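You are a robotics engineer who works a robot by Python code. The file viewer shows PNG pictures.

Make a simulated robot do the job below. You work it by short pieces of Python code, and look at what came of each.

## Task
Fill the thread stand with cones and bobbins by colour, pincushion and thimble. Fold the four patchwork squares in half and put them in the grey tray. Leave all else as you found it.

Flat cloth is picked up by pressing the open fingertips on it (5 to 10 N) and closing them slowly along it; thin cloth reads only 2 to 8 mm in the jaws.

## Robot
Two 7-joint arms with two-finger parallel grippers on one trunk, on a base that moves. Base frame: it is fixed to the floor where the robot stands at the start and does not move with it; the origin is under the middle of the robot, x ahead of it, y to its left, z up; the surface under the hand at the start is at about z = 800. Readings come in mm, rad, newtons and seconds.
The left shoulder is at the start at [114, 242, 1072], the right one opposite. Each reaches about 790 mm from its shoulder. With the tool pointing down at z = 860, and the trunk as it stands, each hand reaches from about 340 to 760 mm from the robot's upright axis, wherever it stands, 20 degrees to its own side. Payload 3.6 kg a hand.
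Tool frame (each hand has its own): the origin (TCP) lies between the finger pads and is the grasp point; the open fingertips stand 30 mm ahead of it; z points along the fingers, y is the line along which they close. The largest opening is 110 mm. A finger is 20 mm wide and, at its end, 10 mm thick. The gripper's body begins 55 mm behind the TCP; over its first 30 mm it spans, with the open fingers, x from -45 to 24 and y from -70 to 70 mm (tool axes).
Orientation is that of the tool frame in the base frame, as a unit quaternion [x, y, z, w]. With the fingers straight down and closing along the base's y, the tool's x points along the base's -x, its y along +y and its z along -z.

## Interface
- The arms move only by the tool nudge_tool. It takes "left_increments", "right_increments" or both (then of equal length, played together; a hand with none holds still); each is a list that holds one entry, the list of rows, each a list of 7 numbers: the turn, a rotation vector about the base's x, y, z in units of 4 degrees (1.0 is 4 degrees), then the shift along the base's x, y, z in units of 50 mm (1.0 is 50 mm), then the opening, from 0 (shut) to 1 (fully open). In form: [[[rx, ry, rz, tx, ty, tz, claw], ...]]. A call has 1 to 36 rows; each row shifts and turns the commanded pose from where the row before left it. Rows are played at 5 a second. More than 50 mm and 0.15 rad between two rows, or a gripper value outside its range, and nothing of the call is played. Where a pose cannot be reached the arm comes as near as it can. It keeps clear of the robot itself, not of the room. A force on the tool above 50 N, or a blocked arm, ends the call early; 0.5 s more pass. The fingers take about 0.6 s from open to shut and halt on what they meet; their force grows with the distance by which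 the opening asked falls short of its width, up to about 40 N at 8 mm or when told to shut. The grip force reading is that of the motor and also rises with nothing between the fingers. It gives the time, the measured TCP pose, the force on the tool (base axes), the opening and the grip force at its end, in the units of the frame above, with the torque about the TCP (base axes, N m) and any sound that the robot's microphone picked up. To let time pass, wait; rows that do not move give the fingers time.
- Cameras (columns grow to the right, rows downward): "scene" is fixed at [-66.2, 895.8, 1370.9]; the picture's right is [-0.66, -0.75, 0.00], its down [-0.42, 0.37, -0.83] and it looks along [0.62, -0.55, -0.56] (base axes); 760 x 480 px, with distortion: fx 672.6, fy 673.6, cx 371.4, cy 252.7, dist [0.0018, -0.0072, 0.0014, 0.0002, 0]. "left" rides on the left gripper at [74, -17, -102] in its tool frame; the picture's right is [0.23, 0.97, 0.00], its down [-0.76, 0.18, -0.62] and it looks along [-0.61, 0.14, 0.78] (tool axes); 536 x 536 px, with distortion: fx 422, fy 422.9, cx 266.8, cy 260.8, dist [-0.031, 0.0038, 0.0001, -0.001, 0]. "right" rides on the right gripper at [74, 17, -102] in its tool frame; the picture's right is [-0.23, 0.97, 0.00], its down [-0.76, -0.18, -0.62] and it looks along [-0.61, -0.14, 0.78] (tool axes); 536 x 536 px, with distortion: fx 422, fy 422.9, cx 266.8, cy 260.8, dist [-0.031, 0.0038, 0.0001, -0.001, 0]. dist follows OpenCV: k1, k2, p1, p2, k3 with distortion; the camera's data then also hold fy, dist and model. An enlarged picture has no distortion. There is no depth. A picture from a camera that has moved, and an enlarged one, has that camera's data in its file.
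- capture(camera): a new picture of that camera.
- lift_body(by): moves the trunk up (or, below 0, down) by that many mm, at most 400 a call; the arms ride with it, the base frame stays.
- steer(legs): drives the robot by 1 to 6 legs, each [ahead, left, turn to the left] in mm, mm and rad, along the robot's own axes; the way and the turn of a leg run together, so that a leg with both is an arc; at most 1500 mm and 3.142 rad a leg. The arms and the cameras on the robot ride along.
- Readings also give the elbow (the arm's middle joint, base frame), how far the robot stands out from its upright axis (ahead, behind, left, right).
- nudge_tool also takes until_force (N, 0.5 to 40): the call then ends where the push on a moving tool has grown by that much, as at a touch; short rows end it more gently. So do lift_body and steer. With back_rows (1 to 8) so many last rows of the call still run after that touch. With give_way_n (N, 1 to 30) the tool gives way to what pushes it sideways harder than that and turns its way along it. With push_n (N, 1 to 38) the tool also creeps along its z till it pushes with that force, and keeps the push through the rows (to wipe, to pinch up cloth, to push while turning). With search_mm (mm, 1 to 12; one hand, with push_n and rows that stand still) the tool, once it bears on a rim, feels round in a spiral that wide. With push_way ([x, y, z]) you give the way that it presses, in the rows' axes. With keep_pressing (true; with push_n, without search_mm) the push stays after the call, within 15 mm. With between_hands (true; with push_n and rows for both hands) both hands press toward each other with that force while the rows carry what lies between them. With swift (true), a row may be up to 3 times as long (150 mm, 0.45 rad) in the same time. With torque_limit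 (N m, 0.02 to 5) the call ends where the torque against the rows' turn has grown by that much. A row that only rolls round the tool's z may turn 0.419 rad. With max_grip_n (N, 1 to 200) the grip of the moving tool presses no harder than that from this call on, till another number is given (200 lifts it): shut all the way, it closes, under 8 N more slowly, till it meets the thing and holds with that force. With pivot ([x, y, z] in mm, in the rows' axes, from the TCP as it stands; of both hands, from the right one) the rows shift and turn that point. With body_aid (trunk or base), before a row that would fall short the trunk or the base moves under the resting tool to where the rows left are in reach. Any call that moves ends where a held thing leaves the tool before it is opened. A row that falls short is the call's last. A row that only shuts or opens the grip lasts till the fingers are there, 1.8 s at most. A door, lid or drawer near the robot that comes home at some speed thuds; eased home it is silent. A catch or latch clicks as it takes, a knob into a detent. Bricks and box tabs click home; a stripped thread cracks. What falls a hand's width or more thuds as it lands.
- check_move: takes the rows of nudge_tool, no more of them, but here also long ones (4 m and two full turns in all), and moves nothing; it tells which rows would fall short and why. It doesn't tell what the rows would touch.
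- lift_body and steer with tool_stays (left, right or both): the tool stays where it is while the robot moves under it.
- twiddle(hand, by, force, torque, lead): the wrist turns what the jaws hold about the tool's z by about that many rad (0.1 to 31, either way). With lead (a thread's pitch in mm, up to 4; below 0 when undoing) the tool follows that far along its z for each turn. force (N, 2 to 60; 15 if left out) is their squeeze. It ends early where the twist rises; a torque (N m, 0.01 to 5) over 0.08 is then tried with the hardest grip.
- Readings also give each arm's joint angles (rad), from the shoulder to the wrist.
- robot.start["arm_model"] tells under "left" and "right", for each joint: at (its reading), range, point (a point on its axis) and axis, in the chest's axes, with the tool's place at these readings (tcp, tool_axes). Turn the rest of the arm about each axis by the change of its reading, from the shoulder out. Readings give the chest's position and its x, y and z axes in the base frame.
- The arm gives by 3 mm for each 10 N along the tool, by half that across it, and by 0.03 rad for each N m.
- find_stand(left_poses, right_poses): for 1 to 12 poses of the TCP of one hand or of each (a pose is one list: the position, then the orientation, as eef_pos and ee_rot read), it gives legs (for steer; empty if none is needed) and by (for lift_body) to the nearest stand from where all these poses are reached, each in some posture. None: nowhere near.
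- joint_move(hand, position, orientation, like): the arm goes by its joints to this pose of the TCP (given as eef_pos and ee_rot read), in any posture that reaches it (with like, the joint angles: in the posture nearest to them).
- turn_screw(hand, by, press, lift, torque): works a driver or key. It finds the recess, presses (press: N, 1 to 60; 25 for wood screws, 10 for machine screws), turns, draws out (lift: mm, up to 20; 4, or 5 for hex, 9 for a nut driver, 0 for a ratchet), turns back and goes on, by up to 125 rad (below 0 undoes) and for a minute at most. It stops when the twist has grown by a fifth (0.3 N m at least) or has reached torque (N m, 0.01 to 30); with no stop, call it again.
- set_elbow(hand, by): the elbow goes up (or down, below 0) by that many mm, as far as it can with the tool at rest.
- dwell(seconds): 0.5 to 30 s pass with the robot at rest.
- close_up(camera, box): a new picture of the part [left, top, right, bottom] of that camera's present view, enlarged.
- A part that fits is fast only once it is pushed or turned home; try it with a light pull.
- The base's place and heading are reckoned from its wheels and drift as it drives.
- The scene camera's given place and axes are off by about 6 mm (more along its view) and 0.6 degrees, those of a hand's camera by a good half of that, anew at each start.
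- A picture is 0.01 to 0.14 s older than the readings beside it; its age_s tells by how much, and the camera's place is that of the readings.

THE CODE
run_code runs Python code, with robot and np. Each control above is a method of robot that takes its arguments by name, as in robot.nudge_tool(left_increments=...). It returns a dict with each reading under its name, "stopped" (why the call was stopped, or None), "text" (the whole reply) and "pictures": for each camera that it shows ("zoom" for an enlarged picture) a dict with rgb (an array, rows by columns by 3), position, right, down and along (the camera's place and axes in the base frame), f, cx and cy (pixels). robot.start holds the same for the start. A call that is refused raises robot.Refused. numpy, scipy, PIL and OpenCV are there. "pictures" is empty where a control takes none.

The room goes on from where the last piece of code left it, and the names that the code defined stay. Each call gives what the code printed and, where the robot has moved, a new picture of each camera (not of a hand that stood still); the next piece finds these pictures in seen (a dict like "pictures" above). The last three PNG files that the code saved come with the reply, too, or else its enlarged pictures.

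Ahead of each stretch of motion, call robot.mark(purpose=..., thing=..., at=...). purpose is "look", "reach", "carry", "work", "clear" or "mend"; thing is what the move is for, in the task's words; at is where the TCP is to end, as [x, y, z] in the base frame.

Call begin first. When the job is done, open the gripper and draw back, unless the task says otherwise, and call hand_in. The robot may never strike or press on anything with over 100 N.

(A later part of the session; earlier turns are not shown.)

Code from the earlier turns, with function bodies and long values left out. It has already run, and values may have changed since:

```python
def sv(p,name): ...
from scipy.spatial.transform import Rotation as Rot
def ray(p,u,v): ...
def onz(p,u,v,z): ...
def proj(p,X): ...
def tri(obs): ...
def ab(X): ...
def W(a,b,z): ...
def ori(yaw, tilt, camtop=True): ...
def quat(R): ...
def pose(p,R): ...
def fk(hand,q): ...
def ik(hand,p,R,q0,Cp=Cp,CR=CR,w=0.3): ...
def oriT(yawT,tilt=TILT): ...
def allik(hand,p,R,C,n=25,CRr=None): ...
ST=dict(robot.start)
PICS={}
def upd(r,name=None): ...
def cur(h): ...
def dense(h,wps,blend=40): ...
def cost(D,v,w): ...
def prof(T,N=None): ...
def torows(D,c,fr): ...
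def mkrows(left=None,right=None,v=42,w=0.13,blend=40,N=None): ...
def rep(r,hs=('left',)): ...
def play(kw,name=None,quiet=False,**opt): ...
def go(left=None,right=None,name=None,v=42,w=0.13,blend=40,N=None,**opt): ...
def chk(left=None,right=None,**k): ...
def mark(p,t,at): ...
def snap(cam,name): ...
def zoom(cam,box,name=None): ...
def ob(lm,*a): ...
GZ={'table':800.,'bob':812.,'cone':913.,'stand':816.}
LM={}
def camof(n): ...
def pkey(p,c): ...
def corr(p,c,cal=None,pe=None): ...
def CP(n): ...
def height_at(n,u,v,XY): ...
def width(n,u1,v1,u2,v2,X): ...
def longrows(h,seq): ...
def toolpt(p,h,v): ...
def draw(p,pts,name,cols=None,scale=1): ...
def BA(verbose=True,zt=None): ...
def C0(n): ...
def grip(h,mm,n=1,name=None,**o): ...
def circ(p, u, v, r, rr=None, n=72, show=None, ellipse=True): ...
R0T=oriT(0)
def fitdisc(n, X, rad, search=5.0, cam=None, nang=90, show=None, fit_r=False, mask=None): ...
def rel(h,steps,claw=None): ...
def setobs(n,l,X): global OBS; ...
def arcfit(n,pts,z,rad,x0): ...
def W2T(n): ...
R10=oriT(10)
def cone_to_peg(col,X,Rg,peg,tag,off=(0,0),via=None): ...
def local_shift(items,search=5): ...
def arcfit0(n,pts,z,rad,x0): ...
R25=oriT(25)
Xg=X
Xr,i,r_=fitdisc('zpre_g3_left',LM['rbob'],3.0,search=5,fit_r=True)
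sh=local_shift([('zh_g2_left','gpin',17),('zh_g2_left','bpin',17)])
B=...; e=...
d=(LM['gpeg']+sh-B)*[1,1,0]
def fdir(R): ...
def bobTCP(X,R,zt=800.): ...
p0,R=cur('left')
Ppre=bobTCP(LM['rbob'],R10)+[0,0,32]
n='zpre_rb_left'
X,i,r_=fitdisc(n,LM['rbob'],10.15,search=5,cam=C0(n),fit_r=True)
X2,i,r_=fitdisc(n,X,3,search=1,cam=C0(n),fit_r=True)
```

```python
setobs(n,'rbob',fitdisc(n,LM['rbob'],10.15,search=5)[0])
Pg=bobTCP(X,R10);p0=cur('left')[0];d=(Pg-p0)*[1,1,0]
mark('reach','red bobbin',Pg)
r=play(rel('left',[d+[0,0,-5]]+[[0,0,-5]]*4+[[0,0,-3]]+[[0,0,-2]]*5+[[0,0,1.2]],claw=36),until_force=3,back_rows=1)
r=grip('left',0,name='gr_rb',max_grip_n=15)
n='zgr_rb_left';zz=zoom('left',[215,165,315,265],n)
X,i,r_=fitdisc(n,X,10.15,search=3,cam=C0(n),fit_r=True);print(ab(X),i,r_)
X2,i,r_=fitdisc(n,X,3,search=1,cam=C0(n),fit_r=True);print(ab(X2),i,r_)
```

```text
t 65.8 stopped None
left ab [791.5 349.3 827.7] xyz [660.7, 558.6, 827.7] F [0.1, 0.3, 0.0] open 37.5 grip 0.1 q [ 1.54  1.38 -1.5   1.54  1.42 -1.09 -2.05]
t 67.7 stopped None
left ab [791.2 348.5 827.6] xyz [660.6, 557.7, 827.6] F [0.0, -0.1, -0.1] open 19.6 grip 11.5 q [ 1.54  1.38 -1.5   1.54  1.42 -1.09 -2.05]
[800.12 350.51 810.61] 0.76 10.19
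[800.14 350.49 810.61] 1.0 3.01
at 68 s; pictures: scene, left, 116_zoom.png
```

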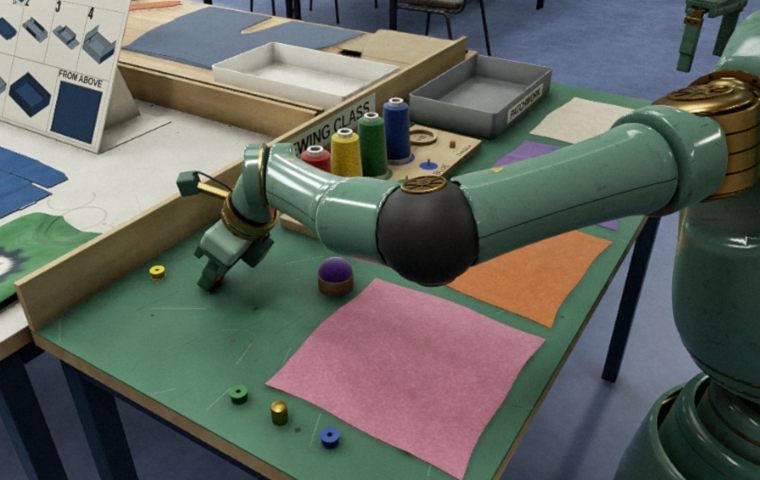

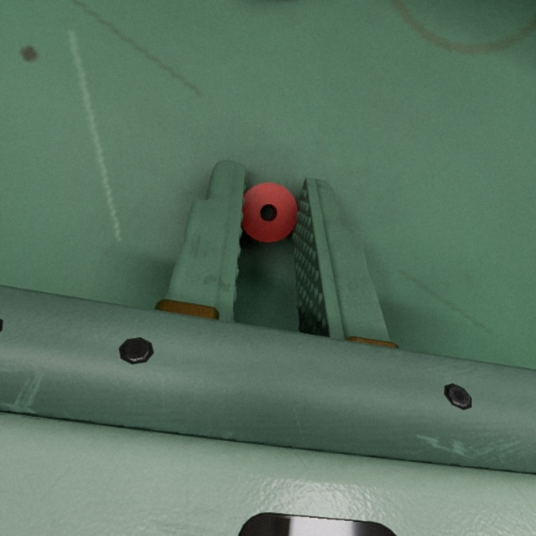

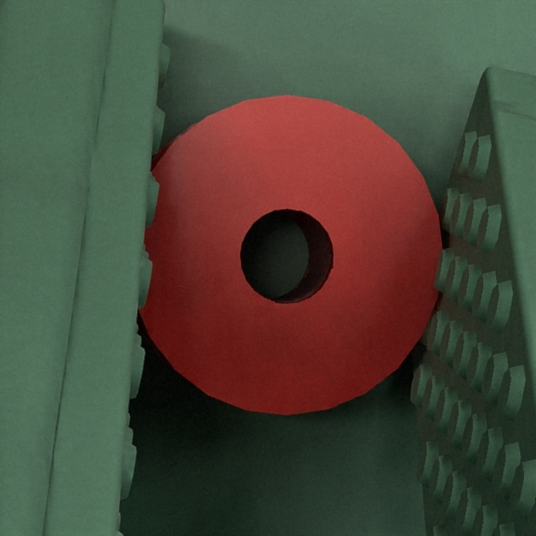

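```python
zoom('scene',[170,245,260,305],'zgr_rb_scene')
def inhand(n,guess):
    # bobbin top centre from its rim (size gives depth), in the arm's reckoning
    cam=C0(n);X=np.array(guess,float)
    X,i,r_=fitdisc(n,X,3.0,search=4,cam=cam);X,i,r_=fitdisc(n,X,10.18,search=0.6,cam=cam,fit_r=True)
    X=cam['position']+(X-cam['position'])*10.18/r_
    X2,i2,r2=fitdisc(n,X,3.0,search=0.5,cam=cam,fit_r=True)
    s=PICS[n]['st'];T=Rot.from_quat(s['left_ee_rot']).as_matrix().T@(X2-s['left_eef_pos'])
    return X2,T,(i,i2,r2)
Xb,Tb,info=inhand('zgr_rb_left',X2);print(ab(Xb),Tb,info)
def carry_bob(col,pin,Tb,tag,Rp=None,via=None,zc=885):
    Rp=R0T if Rp is None else Rp
    p0,R=cur('left')
    Ph=LM[pin]*[1,1,0]+W(-0.7,1.0,0)+[0,0,835+5+11.4]-Rp@Tb
    mark('carry',col+' bobbin',Ph-[0,0,20])
    wp=[(p0*[1,1,0]+[0,0,zc],R)]+(via or [])+[(Ph*[1,1,0]+[0,0,zc],Rp),(Ph,Rp)]
    go(left=wp,blend=[40]+[60]*len(via or [])+[12],v=40)
    n='zh_%s_left'%tag;zoom('left',[205,150,335,280],n);return n
n=carry_bob('red','rpin',Tb,'rb',via=[(W(705,235,885),oriT(3))])
p0,R=cur('left');Xb,Tb2,info=inhand(n,p0+R@Tb);print(ab(Xb),Tb2,info)
Xd,i,r_=fitdisc(n,LM['rpin'],17,search=4,cam=C0(n),fit_r=True,show='f.png');print(ab(Xd),i,r_)
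zoom('scene',[315,175,405,245],'zh_rb_scene');
```

```text
[800.13 350.51 810.76] [-1.06 -0.41 19.15] (0.77, 1.0, 3.01)
t 70.7 stopped None
left ab [696.2 136.2 868.2] xyz [629.4, 327.2, 868.2] F [0.0, 0.3, -0.2] open 19.6 grip 12.6 q [ 1.6   1.21 -1.47  2.14  1.38 -1.59 -1.37]
[705.27 136.61 852.38] [-0.66 -0.53 18.23] (0.43, 0.97, 3.0)
[705.55 135.39 819.24] 0.34 16.96
at 71 s; pictures: scene, left, f.png
```

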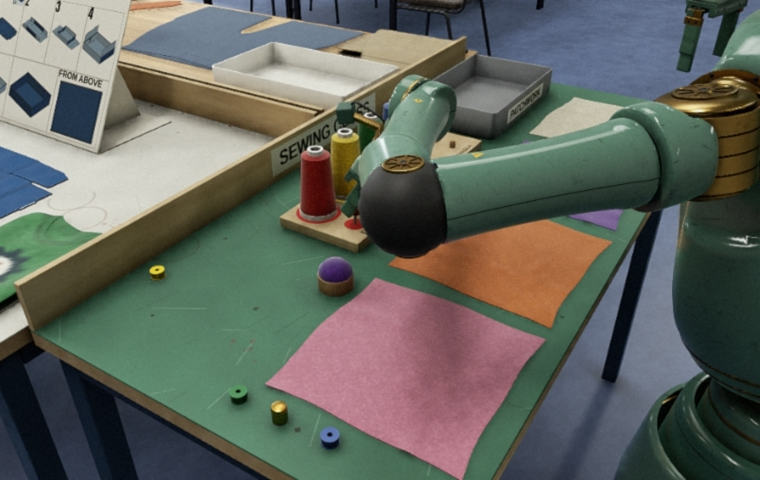

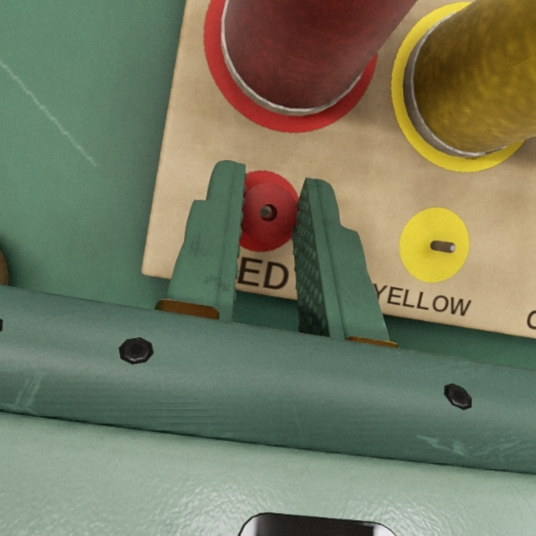

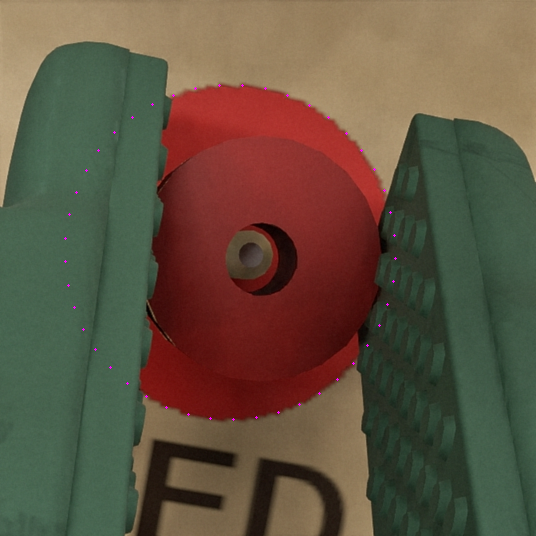

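```python
Xp=onz(C0(n),250.5,254.5,835);Xb=p0+R@Tb
print(ab(Xp),ab(Xb),ab(Xd))
def put_bob(col,d,drop=21):
    mark('carry',col+' bobbin',cur('left')[0]+d-[0,0,drop])
    return play(rel('left',[d*[1,1,0]+[0,0,-1]]+[[0,0,-2.5]]*3+[[0,0,-3]]*5),until_force=4)
d=((Xp+Xd)/2-Xb)*[1,1,0];print(ab(d))
r=put_bob('red',d)
n='zdn_rb_left';zoom('left',[205,150,335,280],n);zoom('scene',[315,175,405,245],'zdn_rb_scene');
```

```text
[705.68 135.42 835.  ] [705.41 136.48 851.39] [705.55 135.39 819.24]
[ 0.2  -1.07 -0.  ]
t 73.4 stopped stopped in row 9 (left hand): the force on the tool changed by as much as was asked; the commanded pose now lies on the row's line, as far along as the tool got
left ab [696.5 134.7 848. ] xyz [630.1, 325.9, 848.0] F [-0.6, 0.0, 2.1] open 19.6 grip 12.1 q [ 1.56  1.2  -1.49  2.13  1.31 -1.56 -1.36]
at 73 s; pictures: scene, left, 124_zoom.png, 125_zoom.png
```

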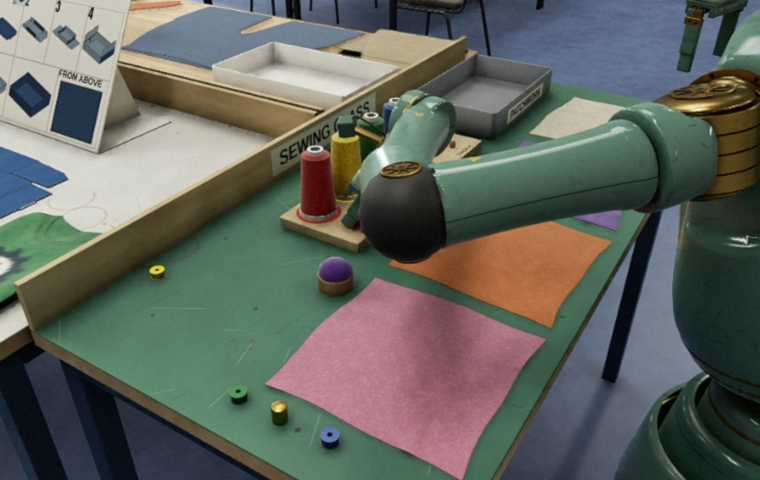

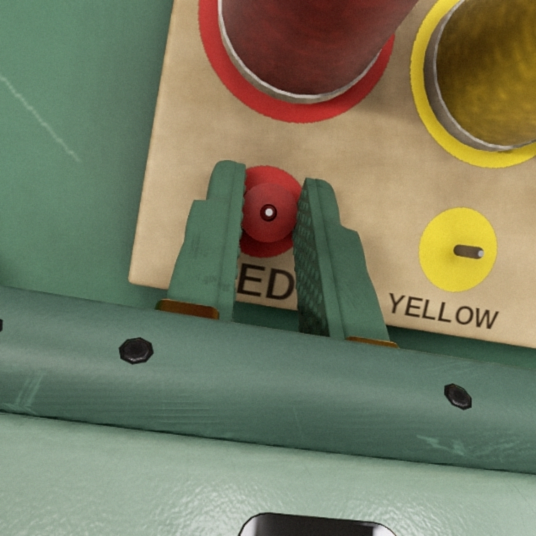

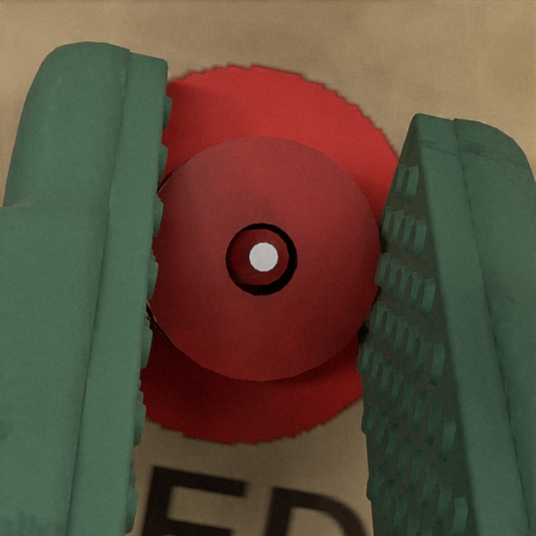

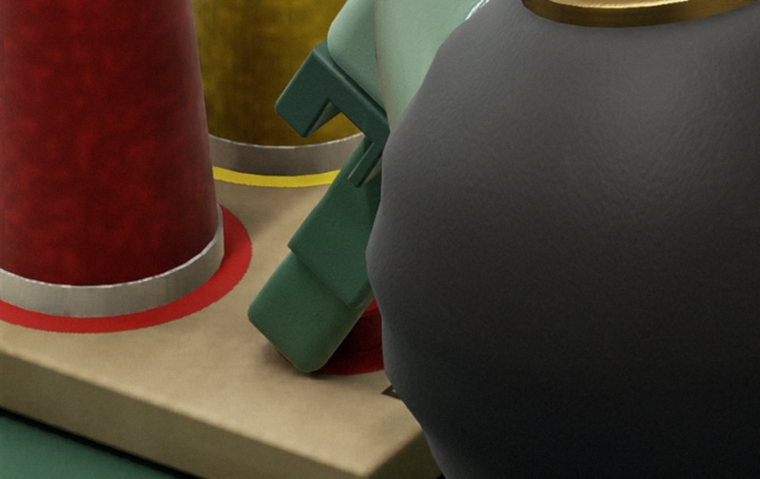

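```python
def to_bob(col,key,Rg,via,tag,done,op=32):
    p0,R=cur('left')
    mark('clear',done,p0+[0,0,40])
    grip('left',op,quiet=True)
    Ppre=bobTCP(LM[key],Rg)+[0,0,30]
    mark('reach',col+' bobbin',Ppre)
    go(left=[(p0+[0,0,45]-6*fdir(R),R,op)]+via+[(Ppre+[0,0,20],Rg,38),(Ppre,Rg,38)],blend=[22]+[60]*len(via)+[30])
    n='zpre_%s_left'%tag;zoom('left',[205,155,315,265],n)
    X,i,r_=fitdisc(n,LM[key],10.17,search=5,cam=C0(n),fit_r=True);print(ab(X),i,r_,'known',ab(LM[key]))
    return X
def pick_bob(col,X,Rg,tag):
    Pg=bobTCP(X,Rg,796.5)
    mark('reach',col+' bobbin',Pg)
    go(left=[(Pg,Rg,36)],v=14,quiet=True)
    grip('left',0,max_grip_n=15)
    n='zgr_%s_left'%tag;zoom('left',[215,165,315,265],n)
    Xb,Tb,info=inhand(n,X);print(ab(Xb),Tb,info)
    assert 18<ST['left_opening']<21.5
    return Tb
R15=oriT(15)
X=to_bob('yellow','ybob',R15,[(W(705,225,895),oriT(4),36)],'yb','red bobbin')
```

```text
t 76.7 stopped None
left ab [872.2 378.6 861.4] xyz [729.8, 609.4, 861.4] F [0.0, -0.2, -0.1] open 37.5 grip 0.1 q [ 1.58  1.12 -1.36  1.03  1.54 -1.18 -2.28]
[883.04 378.93 810.7 ] 1.0 10.18 known [881.48 379.78 810.7 ]
at 77 s; pictures: scene, left, 129_zoom.png
```

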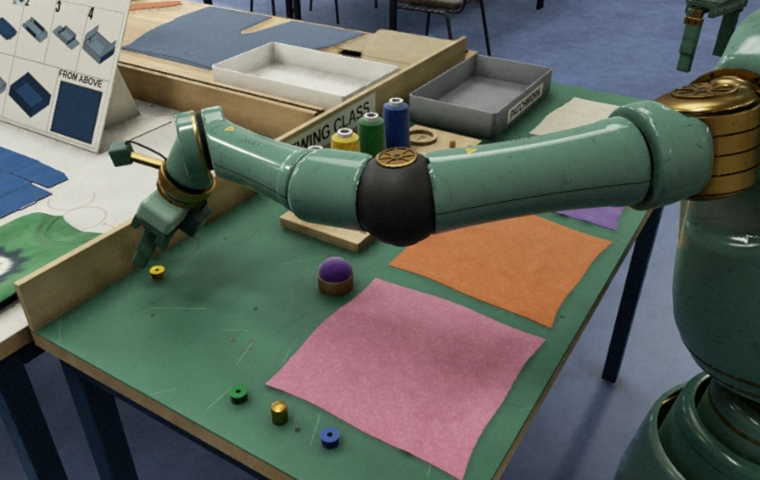

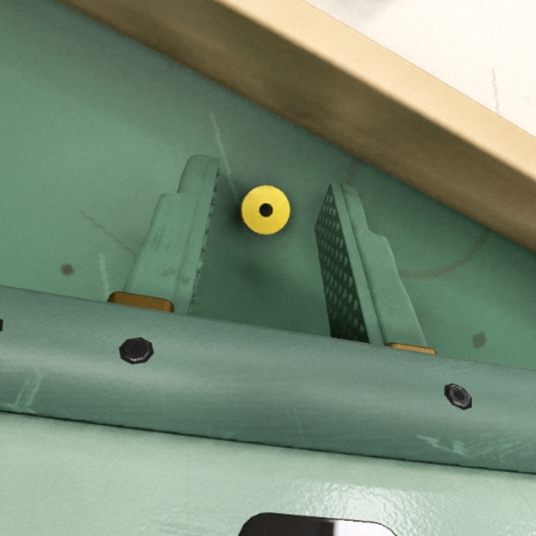

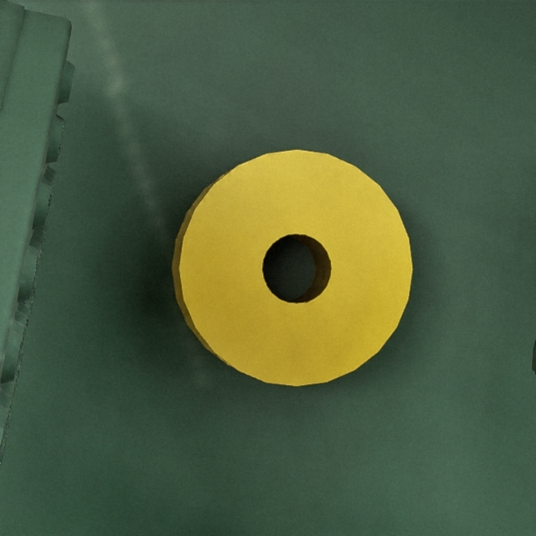

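```python
def align(n,pin,Tb):
    p0,R=cur('left');cam=C0(n);Xb0=p0+R@Tb
    Xb,i,r_=fitdisc(n,Xb0,3.0,search=1.5,cam=cam)
    Xd,i2,r2=fitdisc(n,LM[pin],17,search=4,cam=cam,fit_r=True)
    Xp,i3,r3=fitdisc(n,Xd*[1,1,0]+[0,0,835],1.1,search=0.6,cam=cam,fit_r=True)
    print('bob',ab(Xb),i,'(was',ab(Xb0),') disc',ab(Xd),i2,r2,'pin',ab(Xp),i3,r3)
    d=((Xd+Xp)/2-Xb)*[1,1,0] if i3>0.6 and np.linalg.norm((Xd-Xp)[:2])<0.7 else (Xd-Xb)*[1,1,0]
    print('move',ab(d));return d
Tb=pick_bob('yellow',X,R15,'yb')
n=carry_bob('yellow','ypin',Tb,'yb',via=[(W(697,230,888),oriT(3))])
d=align(n,'ypin',Tb)
```

```text
t 79.8 stopped None
left ab [874.9 376.  829.1] xyz [733.2, 607.7, 829.1] F [0.1, -0.9, 1.3] open 18.5 grip 12.1 q [ 1.52  1.09 -1.36  0.98  1.51 -1.1  -2.3 ]
[883.64 378.76 810.56] [-2.01 -0.48 20.57] (0.68, 1.0, 3.01)
t 83.4 stopped None
left ab [696.5  55.3 869.8] xyz [652.6, 249.7, 869.8] F [0.3, 0.1, 0.0] open 18.5 grip 11.2 q [ 1.63  0.95 -1.49  2.08  1.42 -1.78 -1.15]
bob [705.81  55.84 851.32] 0.89 (was [705.79  55.78 851.32] ) disc [706.28  55.86 819.26] 0.32 16.88 pin [706.41  55.77 835.  ] 0.69 1.13
move [ 0.53 -0.02 -0.  ]
at 83 s; pictures: scene, left, 133_zoom.png, 135_zoom.png
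```

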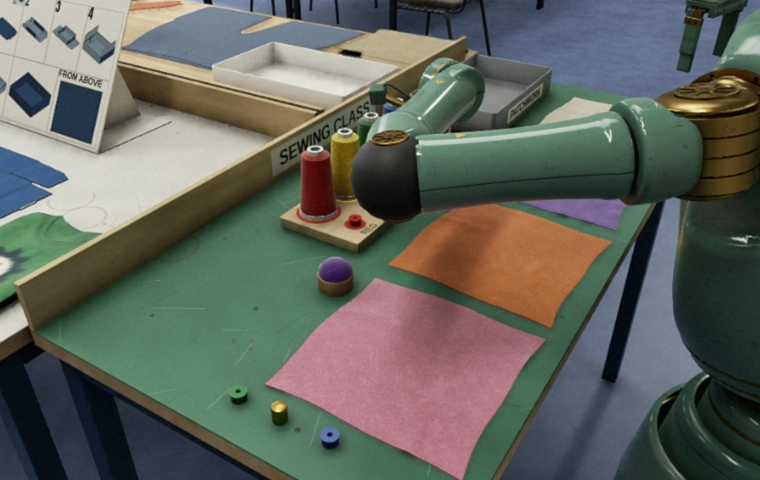

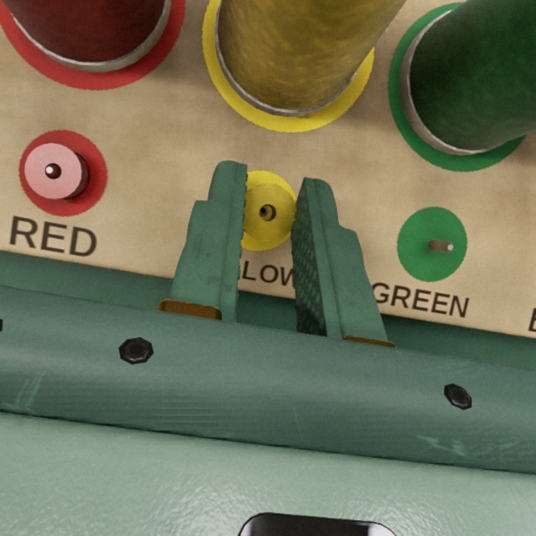

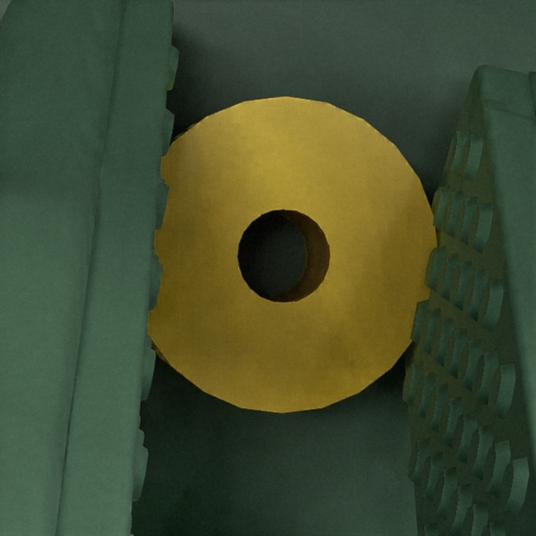

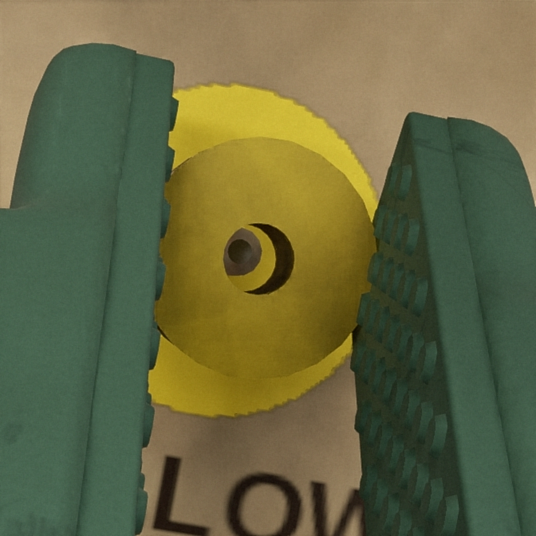

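```python
r=put_bob('yellow',d)
zoom('left',[205,150,335,280]);
```

```text
t 85.9 stopped stopped in row 9 (left hand): the force on the tool changed by as much as was asked; the commanded pose now lies on the row's line, as far along as the tool got
left ab [697.4  55.4 849.2] xyz [653.4, 250.1, 849.2] F [0.2, 0.5, 1.5] open 18.5 grip 11.9 q [ 1.59  0.94 -1.5   2.06  1.36 -1.74 -1.16]
at 86 s; pictures: scene, left, 138_zoom.png
```

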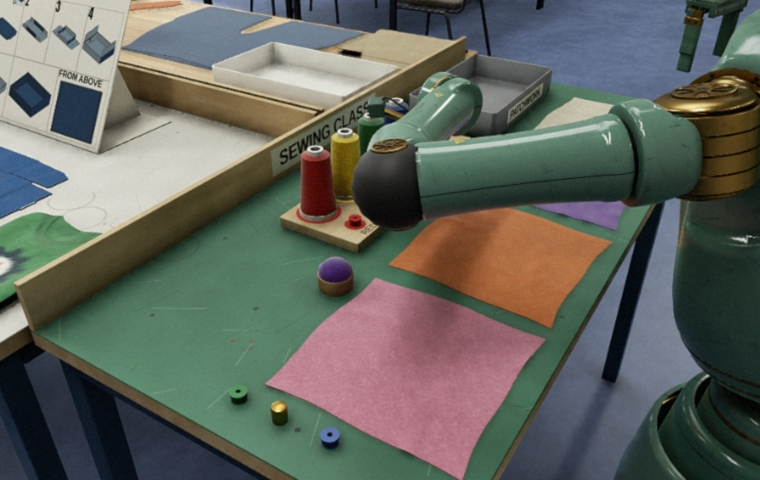

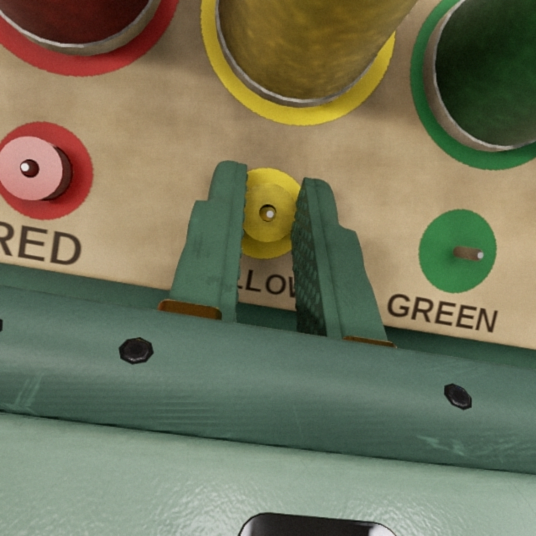

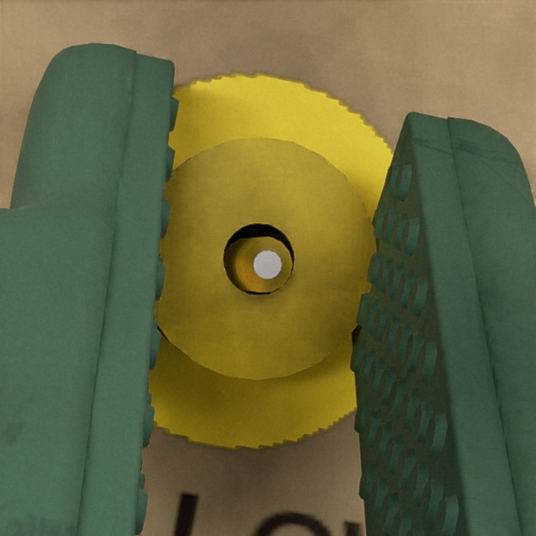

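```python
R20=oriT(20)
X=to_bob('green','gbob',R20,[(W(660,270,900),oriT(10),36)],'gb','yellow bobbin')
```

```text
t 89.9 stopped None
left ab [613.  494.6 862.3] xyz [448.4, 647.6, 862.3] F [-0.1, -0.1, 0.0] open 38.6 grip 0.0 q [ 1.62  2.03 -1.63  1.91  1.48 -0.98 -2.2 ]
[621.93 495.67 810.73] 0.99 10.17 known [621.49 496.79 810.73]
at 90 s; pictures: scene, left, 142_zoom.png
```

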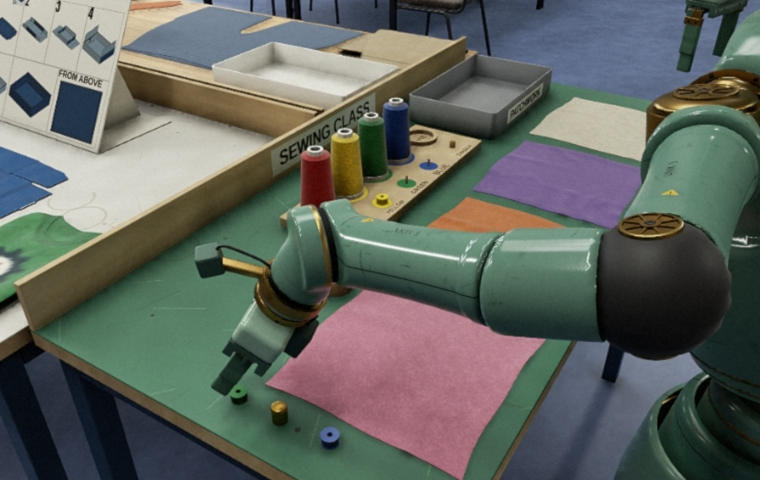

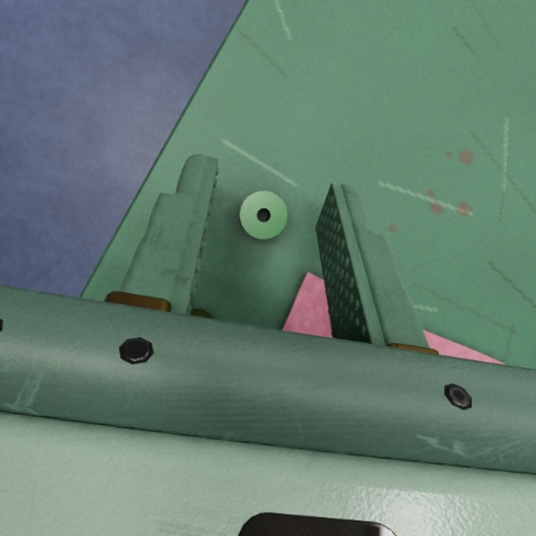

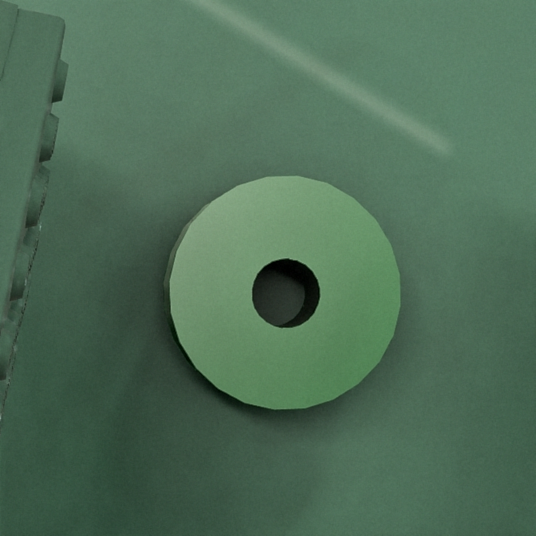

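```python
Tb=pick_bob('green',X,R20,'gb')
n=carry_bob('green','gpin',Tb,'gb',via=[(W(655,265,897),oriT(9))],zc=888)
d=align(n,'gpin',Tb)
```

```text
t 93.1 stopped None
left ab [613.7 492.6 828.6] xyz [449.7, 645.8, 828.6] F [0.1, 0.0, 0.0] open 19.6 grip 12.3 q [ 1.63  1.99 -1.74  1.88  1.38 -0.89 -2.15]
[621.88 495.86 810.88] [-1.84 -0.28 19.69] (0.67, 1.0, 3.01)
t 96.9 stopped None
left ab [698.2 -25.1 868.9] xyz [676.9, 173.1, 868.9] F [0.0, 0.0, 0.2] open 19.6 grip 12.3 q [ 1.64  0.7  -1.49  1.94  1.46 -1.88 -1.02]
bob [707.19 -24.75 851.27] 0.98 (was [707.21 -24.9  851.27] ) disc [707.   -23.96 819.25] 0.38 16.99 pin [707.14 -24.04 835.  ] 0.64 1.11
move [-0.12  0.75 -0.  ]
at 97 s; pictures: scene, left, 146_zoom.png, 148_zoom.png
```

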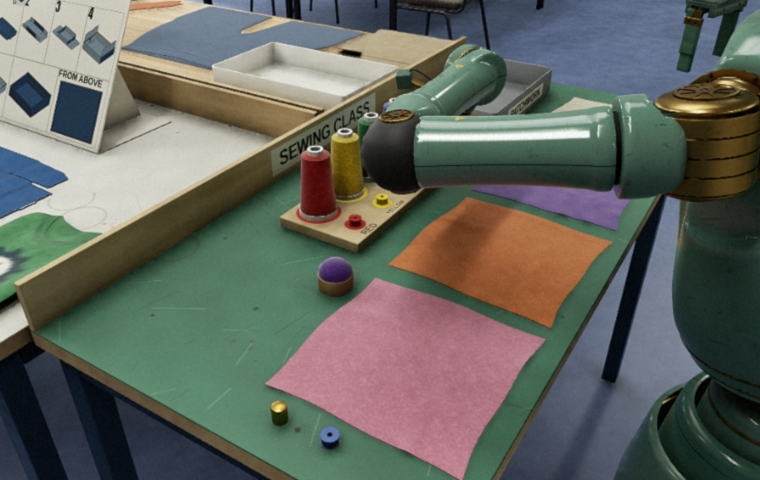

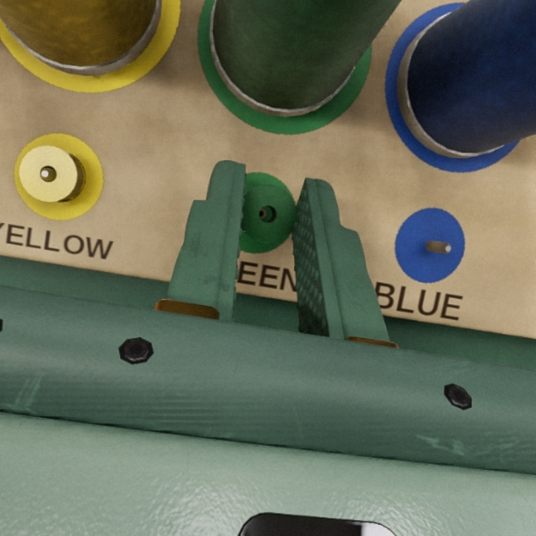

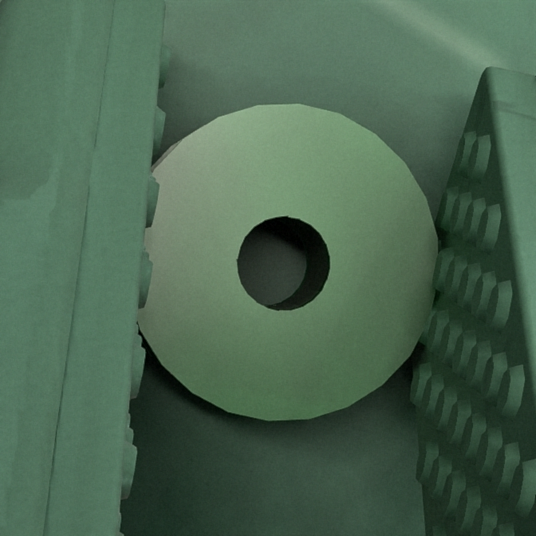

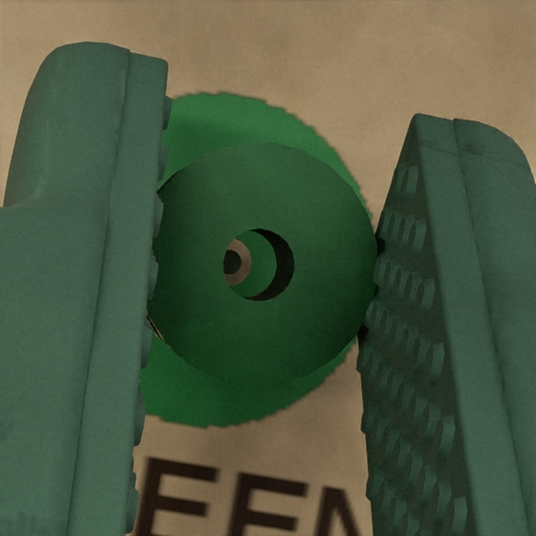

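```python
r=put_bob('green',d)
zoom('left',[205,150,335,280]);
assert ST['left_eef_pos'][2]<850.5
R45=oriT(45)
X=to_bob('blue','bbob',R45,[(W(610,250,900),oriT(22),36)],'bb','green bobbin')
```

```text
t 99.4 stopped stopped in row 9 (left hand): the force on the tool changed by as much as was asked; the commanded pose now lies on the row's line, as far along as the tool got
left ab [699.3 -24.3 848.5] xyz [677.7, 174.1, 848.5] F [-0.2, 0.1, 0.0] open 19.6 grip 12.4 q [ 1.6   0.7  -1.5   1.92  1.4  -1.84 -1.03]
t 103.9 stopped None
left ab [491.9 485.4 862.5] xyz [334.8, 604.5, 862.5] F [-0.1, 0.0, -0.1] open 37.5 grip 0.1 q [ 1.73  2.34 -1.74  2.29  1.29 -1.3  -1.56]
[498.37 490.45 810.83] 0.98 10.18 known [497.62 491.66 810.83]
at 104 s; pictures: scene, left, 151_zoom.png, 154_zoom.png
```

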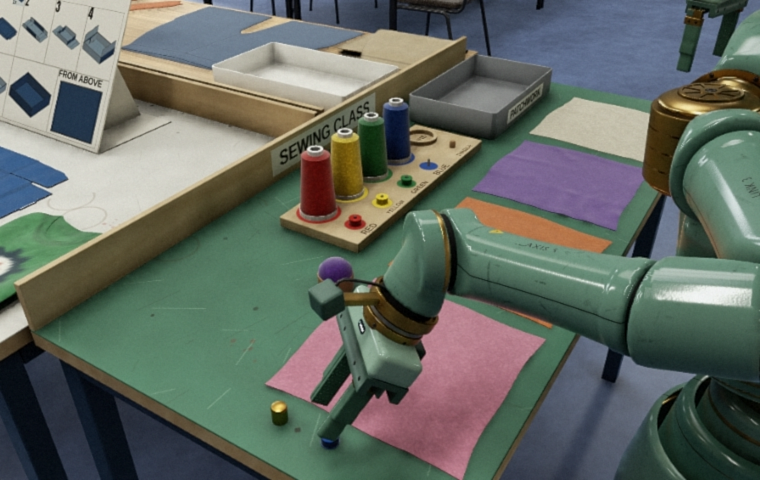

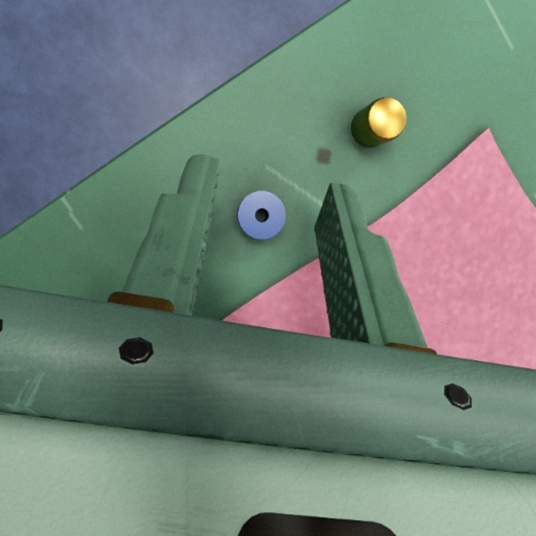

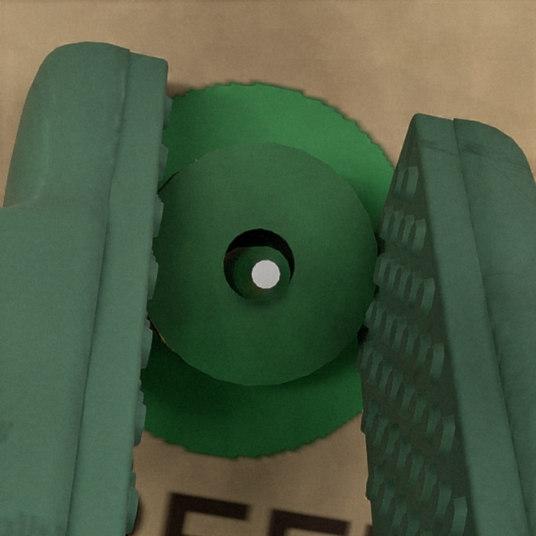

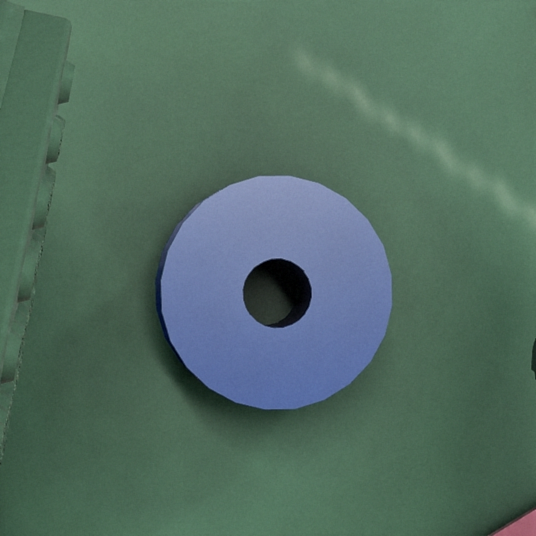

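```python
zoom('left',[335,75,425,165],'zth_left')
zoom('scene',[250,390,310,430],'zth_scene')
Tb=pick_bob('blue',X,R45,'bb')
n=carry_bob('blue','bpin',Tb,'bb',via=[(W(600,230,897),oriT(22))],zc=888)
d=align(n,'bpin',Tb)
from IPython.display import display if False else None
```

```text
Traceback (most recent call last):
  File "code42", line 7
    from IPython.display import display if False else None
                                        ^^
SyntaxError: invalid syntax
at 104 s; pictures: none, as the robot has not moved
```

```python
zoom('left',[335,75,425,165],'zth_left')
zoom('scene',[250,390,310,430],'zth_scene')
Tb=pick_bob('blue',X,R45,'bb')
n=carry_bob('blue','bpin',Tb,'bb',via=[(W(600,230,897),oriT(22))],zc=888)
d=align(n,'bpin',Tb)
sv(PICS['zth_left'],'a.png');sv(PICS['zth_scene'],'b.png');sv(PICS[n],'c.png')
```

```text
t 107.8 stopped None
left ab [491.5 484.3 828.4] xyz [334.8, 603.4, 828.4] F [-2.0, 0.6, 3.9] open 19.6 grip 11.7 q [ 1.77  2.31 -1.88  2.26  1.14 -1.23 -1.52]
[498.17 490.89 811.26] [-1.24  0.06 19.48] (0.71, 1.0, 3.01)
t 109.6 stopped None
left ab [559.6 329.  892.5] xyz [443.9, 473.6, 892.5] F [0.0, -0.1, -0.1] open 19.6 grip 12.0 q [ 1.66  1.94 -1.54  2.51  1.44 -1.64 -1.15]
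bob [567.43 333.74 875.26] 0.93 (was [567.51 333.54 875.26] ) disc [ 703.16 -107.81  819.29] 0.0 17.0 pin [ 702.42 -108.22  835.  ] 0.0 1.1
move [ 135.73 -441.55   -0.  ]
at 110 s; pictures: scene, left, a.png, b.png, c.png
```

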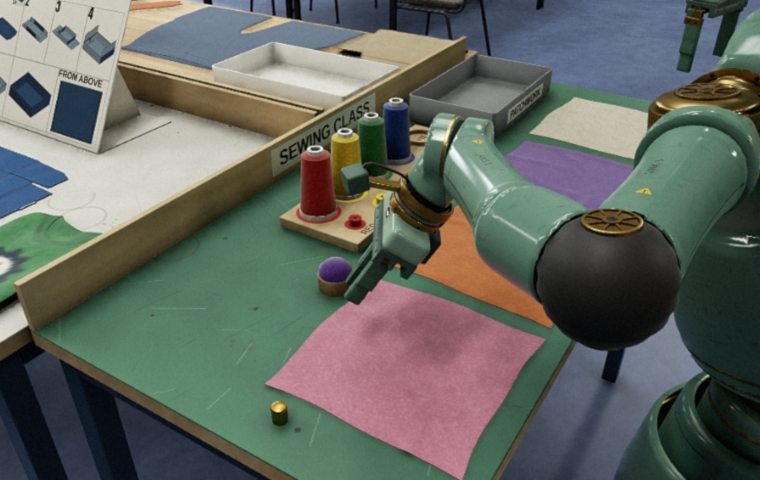

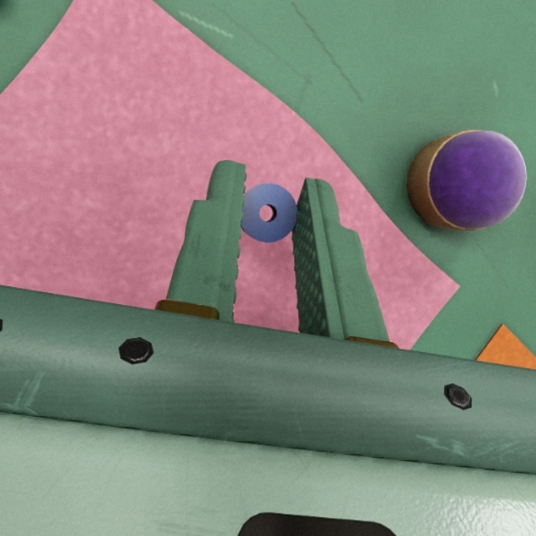

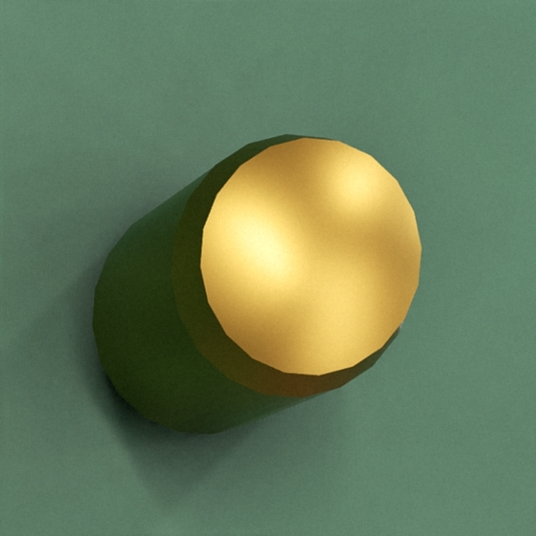

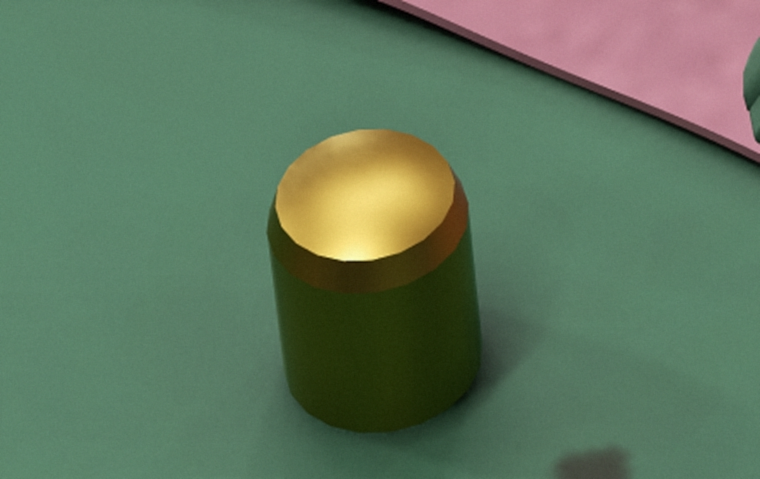

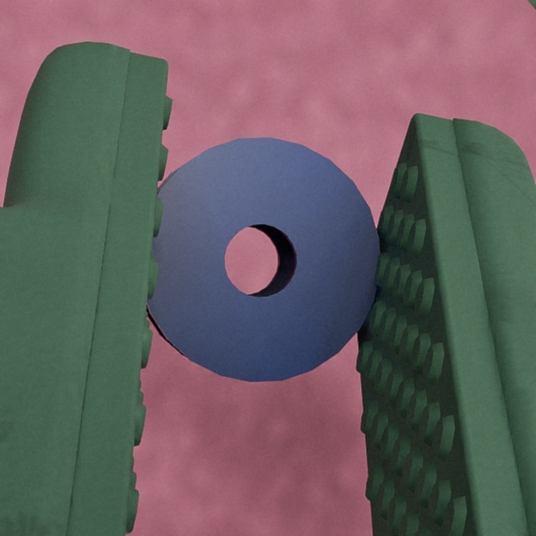

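```python
zoom('left',[386,105,536,255],'zpc_left')
def go(left=None,right=None,name=None,v=42,w=0.13,blend=40,N=None,check=True,**opt):
    kw=mkrows(left,right,v,w,blend,N)
    if check:
        t=robot.check_move(**kw)['text']
        if 'every row is in reach' not in t: raise RuntimeError(t)
    r=play(kw,name,**opt)
    for h,x in(('left',left),('right',right)):
        if x and np.linalg.norm(cur(h)[0]-x[-1][0])>4 and 'until_force' not in opt: print('SHORT',h,cur(h)[0]-x[-1][0],r['text'][-300:])
    return r
Ph=LM['bpin']*[1,1,0]+W(-0.8,1.6,0)+[0,0,835+5+11.4]-R0T@Tb
mark('carry','blue bobbin',Ph-[0,0,20])
go(left=[(W(655,250,900),oriT(18)),(Ph*[1,1,0]+[0,0,890],R0T),(Ph,R0T)],blend=[60,14],v=40)
n='zh_bb_left';zoom('left',[205,150,335,280],n)
d=align(n,'bpin',Tb)
```

```text
t 113.0 stopped None
left ab [ 698.4 -103.6  868.8] xyz [699.2, 97.8, 868.8] F [0.0, -0.1, -0.1] open 19.6 grip 12.1 q [ 1.67  0.44 -1.52  1.73  1.49 -1.93 -0.95]
bob [ 707.59 -103.    851.63] 0.96 (was [ 707.65 -103.63  851.63] ) disc [ 707.82 -103.78  819.29] 0.34 16.96 pin [ 707.91 -103.87  835.  ] 1.0 1.12
move [ 0.27 -0.82 -0.  ]
at 113 s; pictures: scene, left, 164_zoom.png, 167_zoom.png
```

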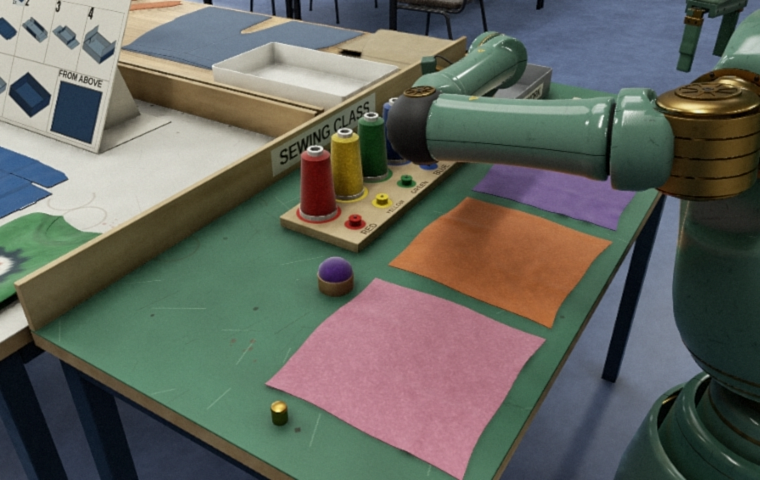

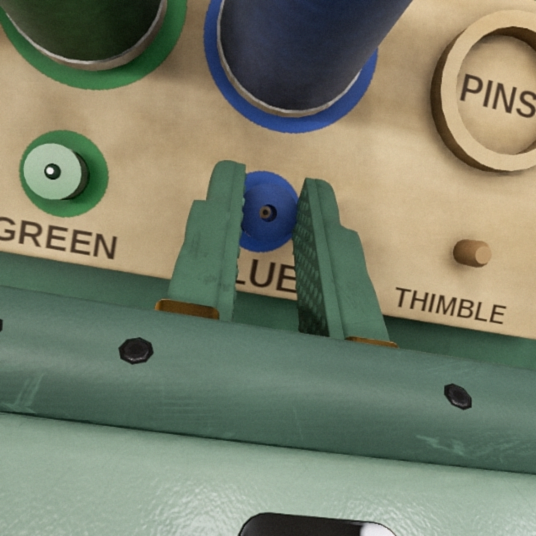

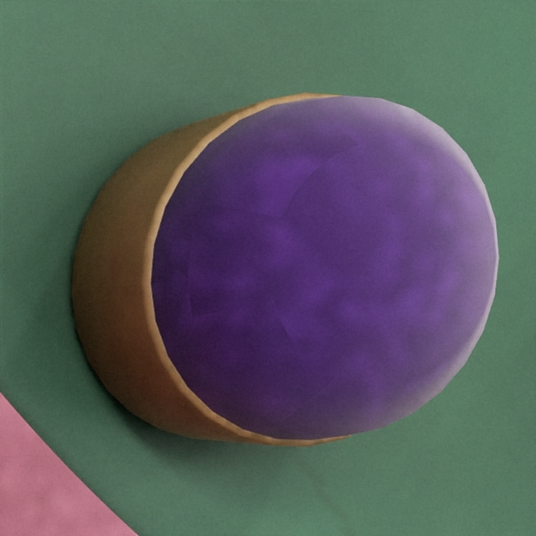

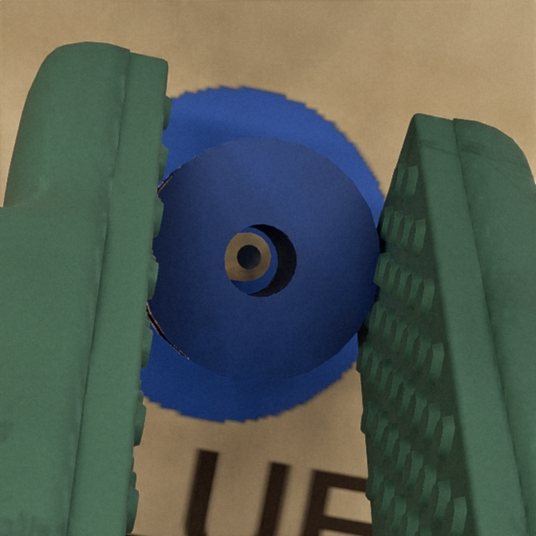

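```python
zoom('left',[425,205,515,295],'ztp_left');zoom('left',[366,0,536,180],'zring_left')
r=put_bob('blue',d+W(-0.4,0,0))
zoom('left',[205,150,335,280]);zoom('left',[446,215,536,305],'ztp2_left')
print('ring',[(ab(a),b,c) for a,b,c in[fitdisc('zring_left',LM['ring'],26.1,search=3,cam=C0('zring_left'),fit_r=True),fitdisc('zring_left',LM['ring'],21.5,search=2,cam=C0('zring_left'),fit_r=True)]])
for z in (815,817,819,821):
    print(z,[(ab(a),b,c) for a,b,c in[fitdisc('zpc_left',W(656,266,z),19.3,search=6,cam=C0('zpc_left'),fit_r=True)]],[(ab(a),b,c) for a,b,c in[fitdisc('zc',W(656,266,z),19.3,search=6,fit_r=True)]])
print([(ab(a),b,c) for a,b,c in[fitdisc('zpc_left',W(656,266,799.5),19.3,search=6,cam=C0('zpc_left'),fit_r=True),fitdisc('zc',W(656,266,799.5),19.3,search=6,fit_r=True)]])
```

```text
t 115.5 stopped stopped in row 9 (left hand): the force on the tool changed by as much as was asked; the commanded pose now lies on the row's line, as far along as the tool got
left ab [ 698.6 -104.3  847.9] xyz [699.6, 97.2, 847.9] F [-0.7, 0.1, 2.5] open 19.6 grip 12.0 q [ 1.63  0.44 -1.53  1.72  1.43 -1.9  -0.96]
ring [(array([ 777.83, -197.58,  828.5 ]), 0.67, 26.02), (array([ 777.14, -196.64,  828.5 ]), 0.14, 21.89)]
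815 [(array([656.56, 265.06, 815.  ]), 0.12, 19.58)] [(array([659.91, 253.33, 815.  ]), 0.53, 24.31)]
817 [(array([654.63, 264.1 , 817.  ]), 0.14, 21.23)] [(array([658.23, 255.59, 817.  ]), 0.56, 24.21)]
819 [(array([654.02, 265.48, 819.  ]), 0.13, 20.46)] [(array([656.54, 257.84, 819.  ]), 0.53, 24.16)]
821 [(array([652.9, 266.3, 821. ]), 0.14, 20.3)] [(array([655.79, 266.05, 821.  ]), 0.16, 19.55)]
[(array([663.67, 251.72, 799.5 ]), 0.49, 26.83), (array([651.68, 273.26, 799.5 ]), 0.07, 19.49)]
at 116 s; pictures: scene, left, 170_zoom.png, 172_zoom.png, 173_zoom.png
```

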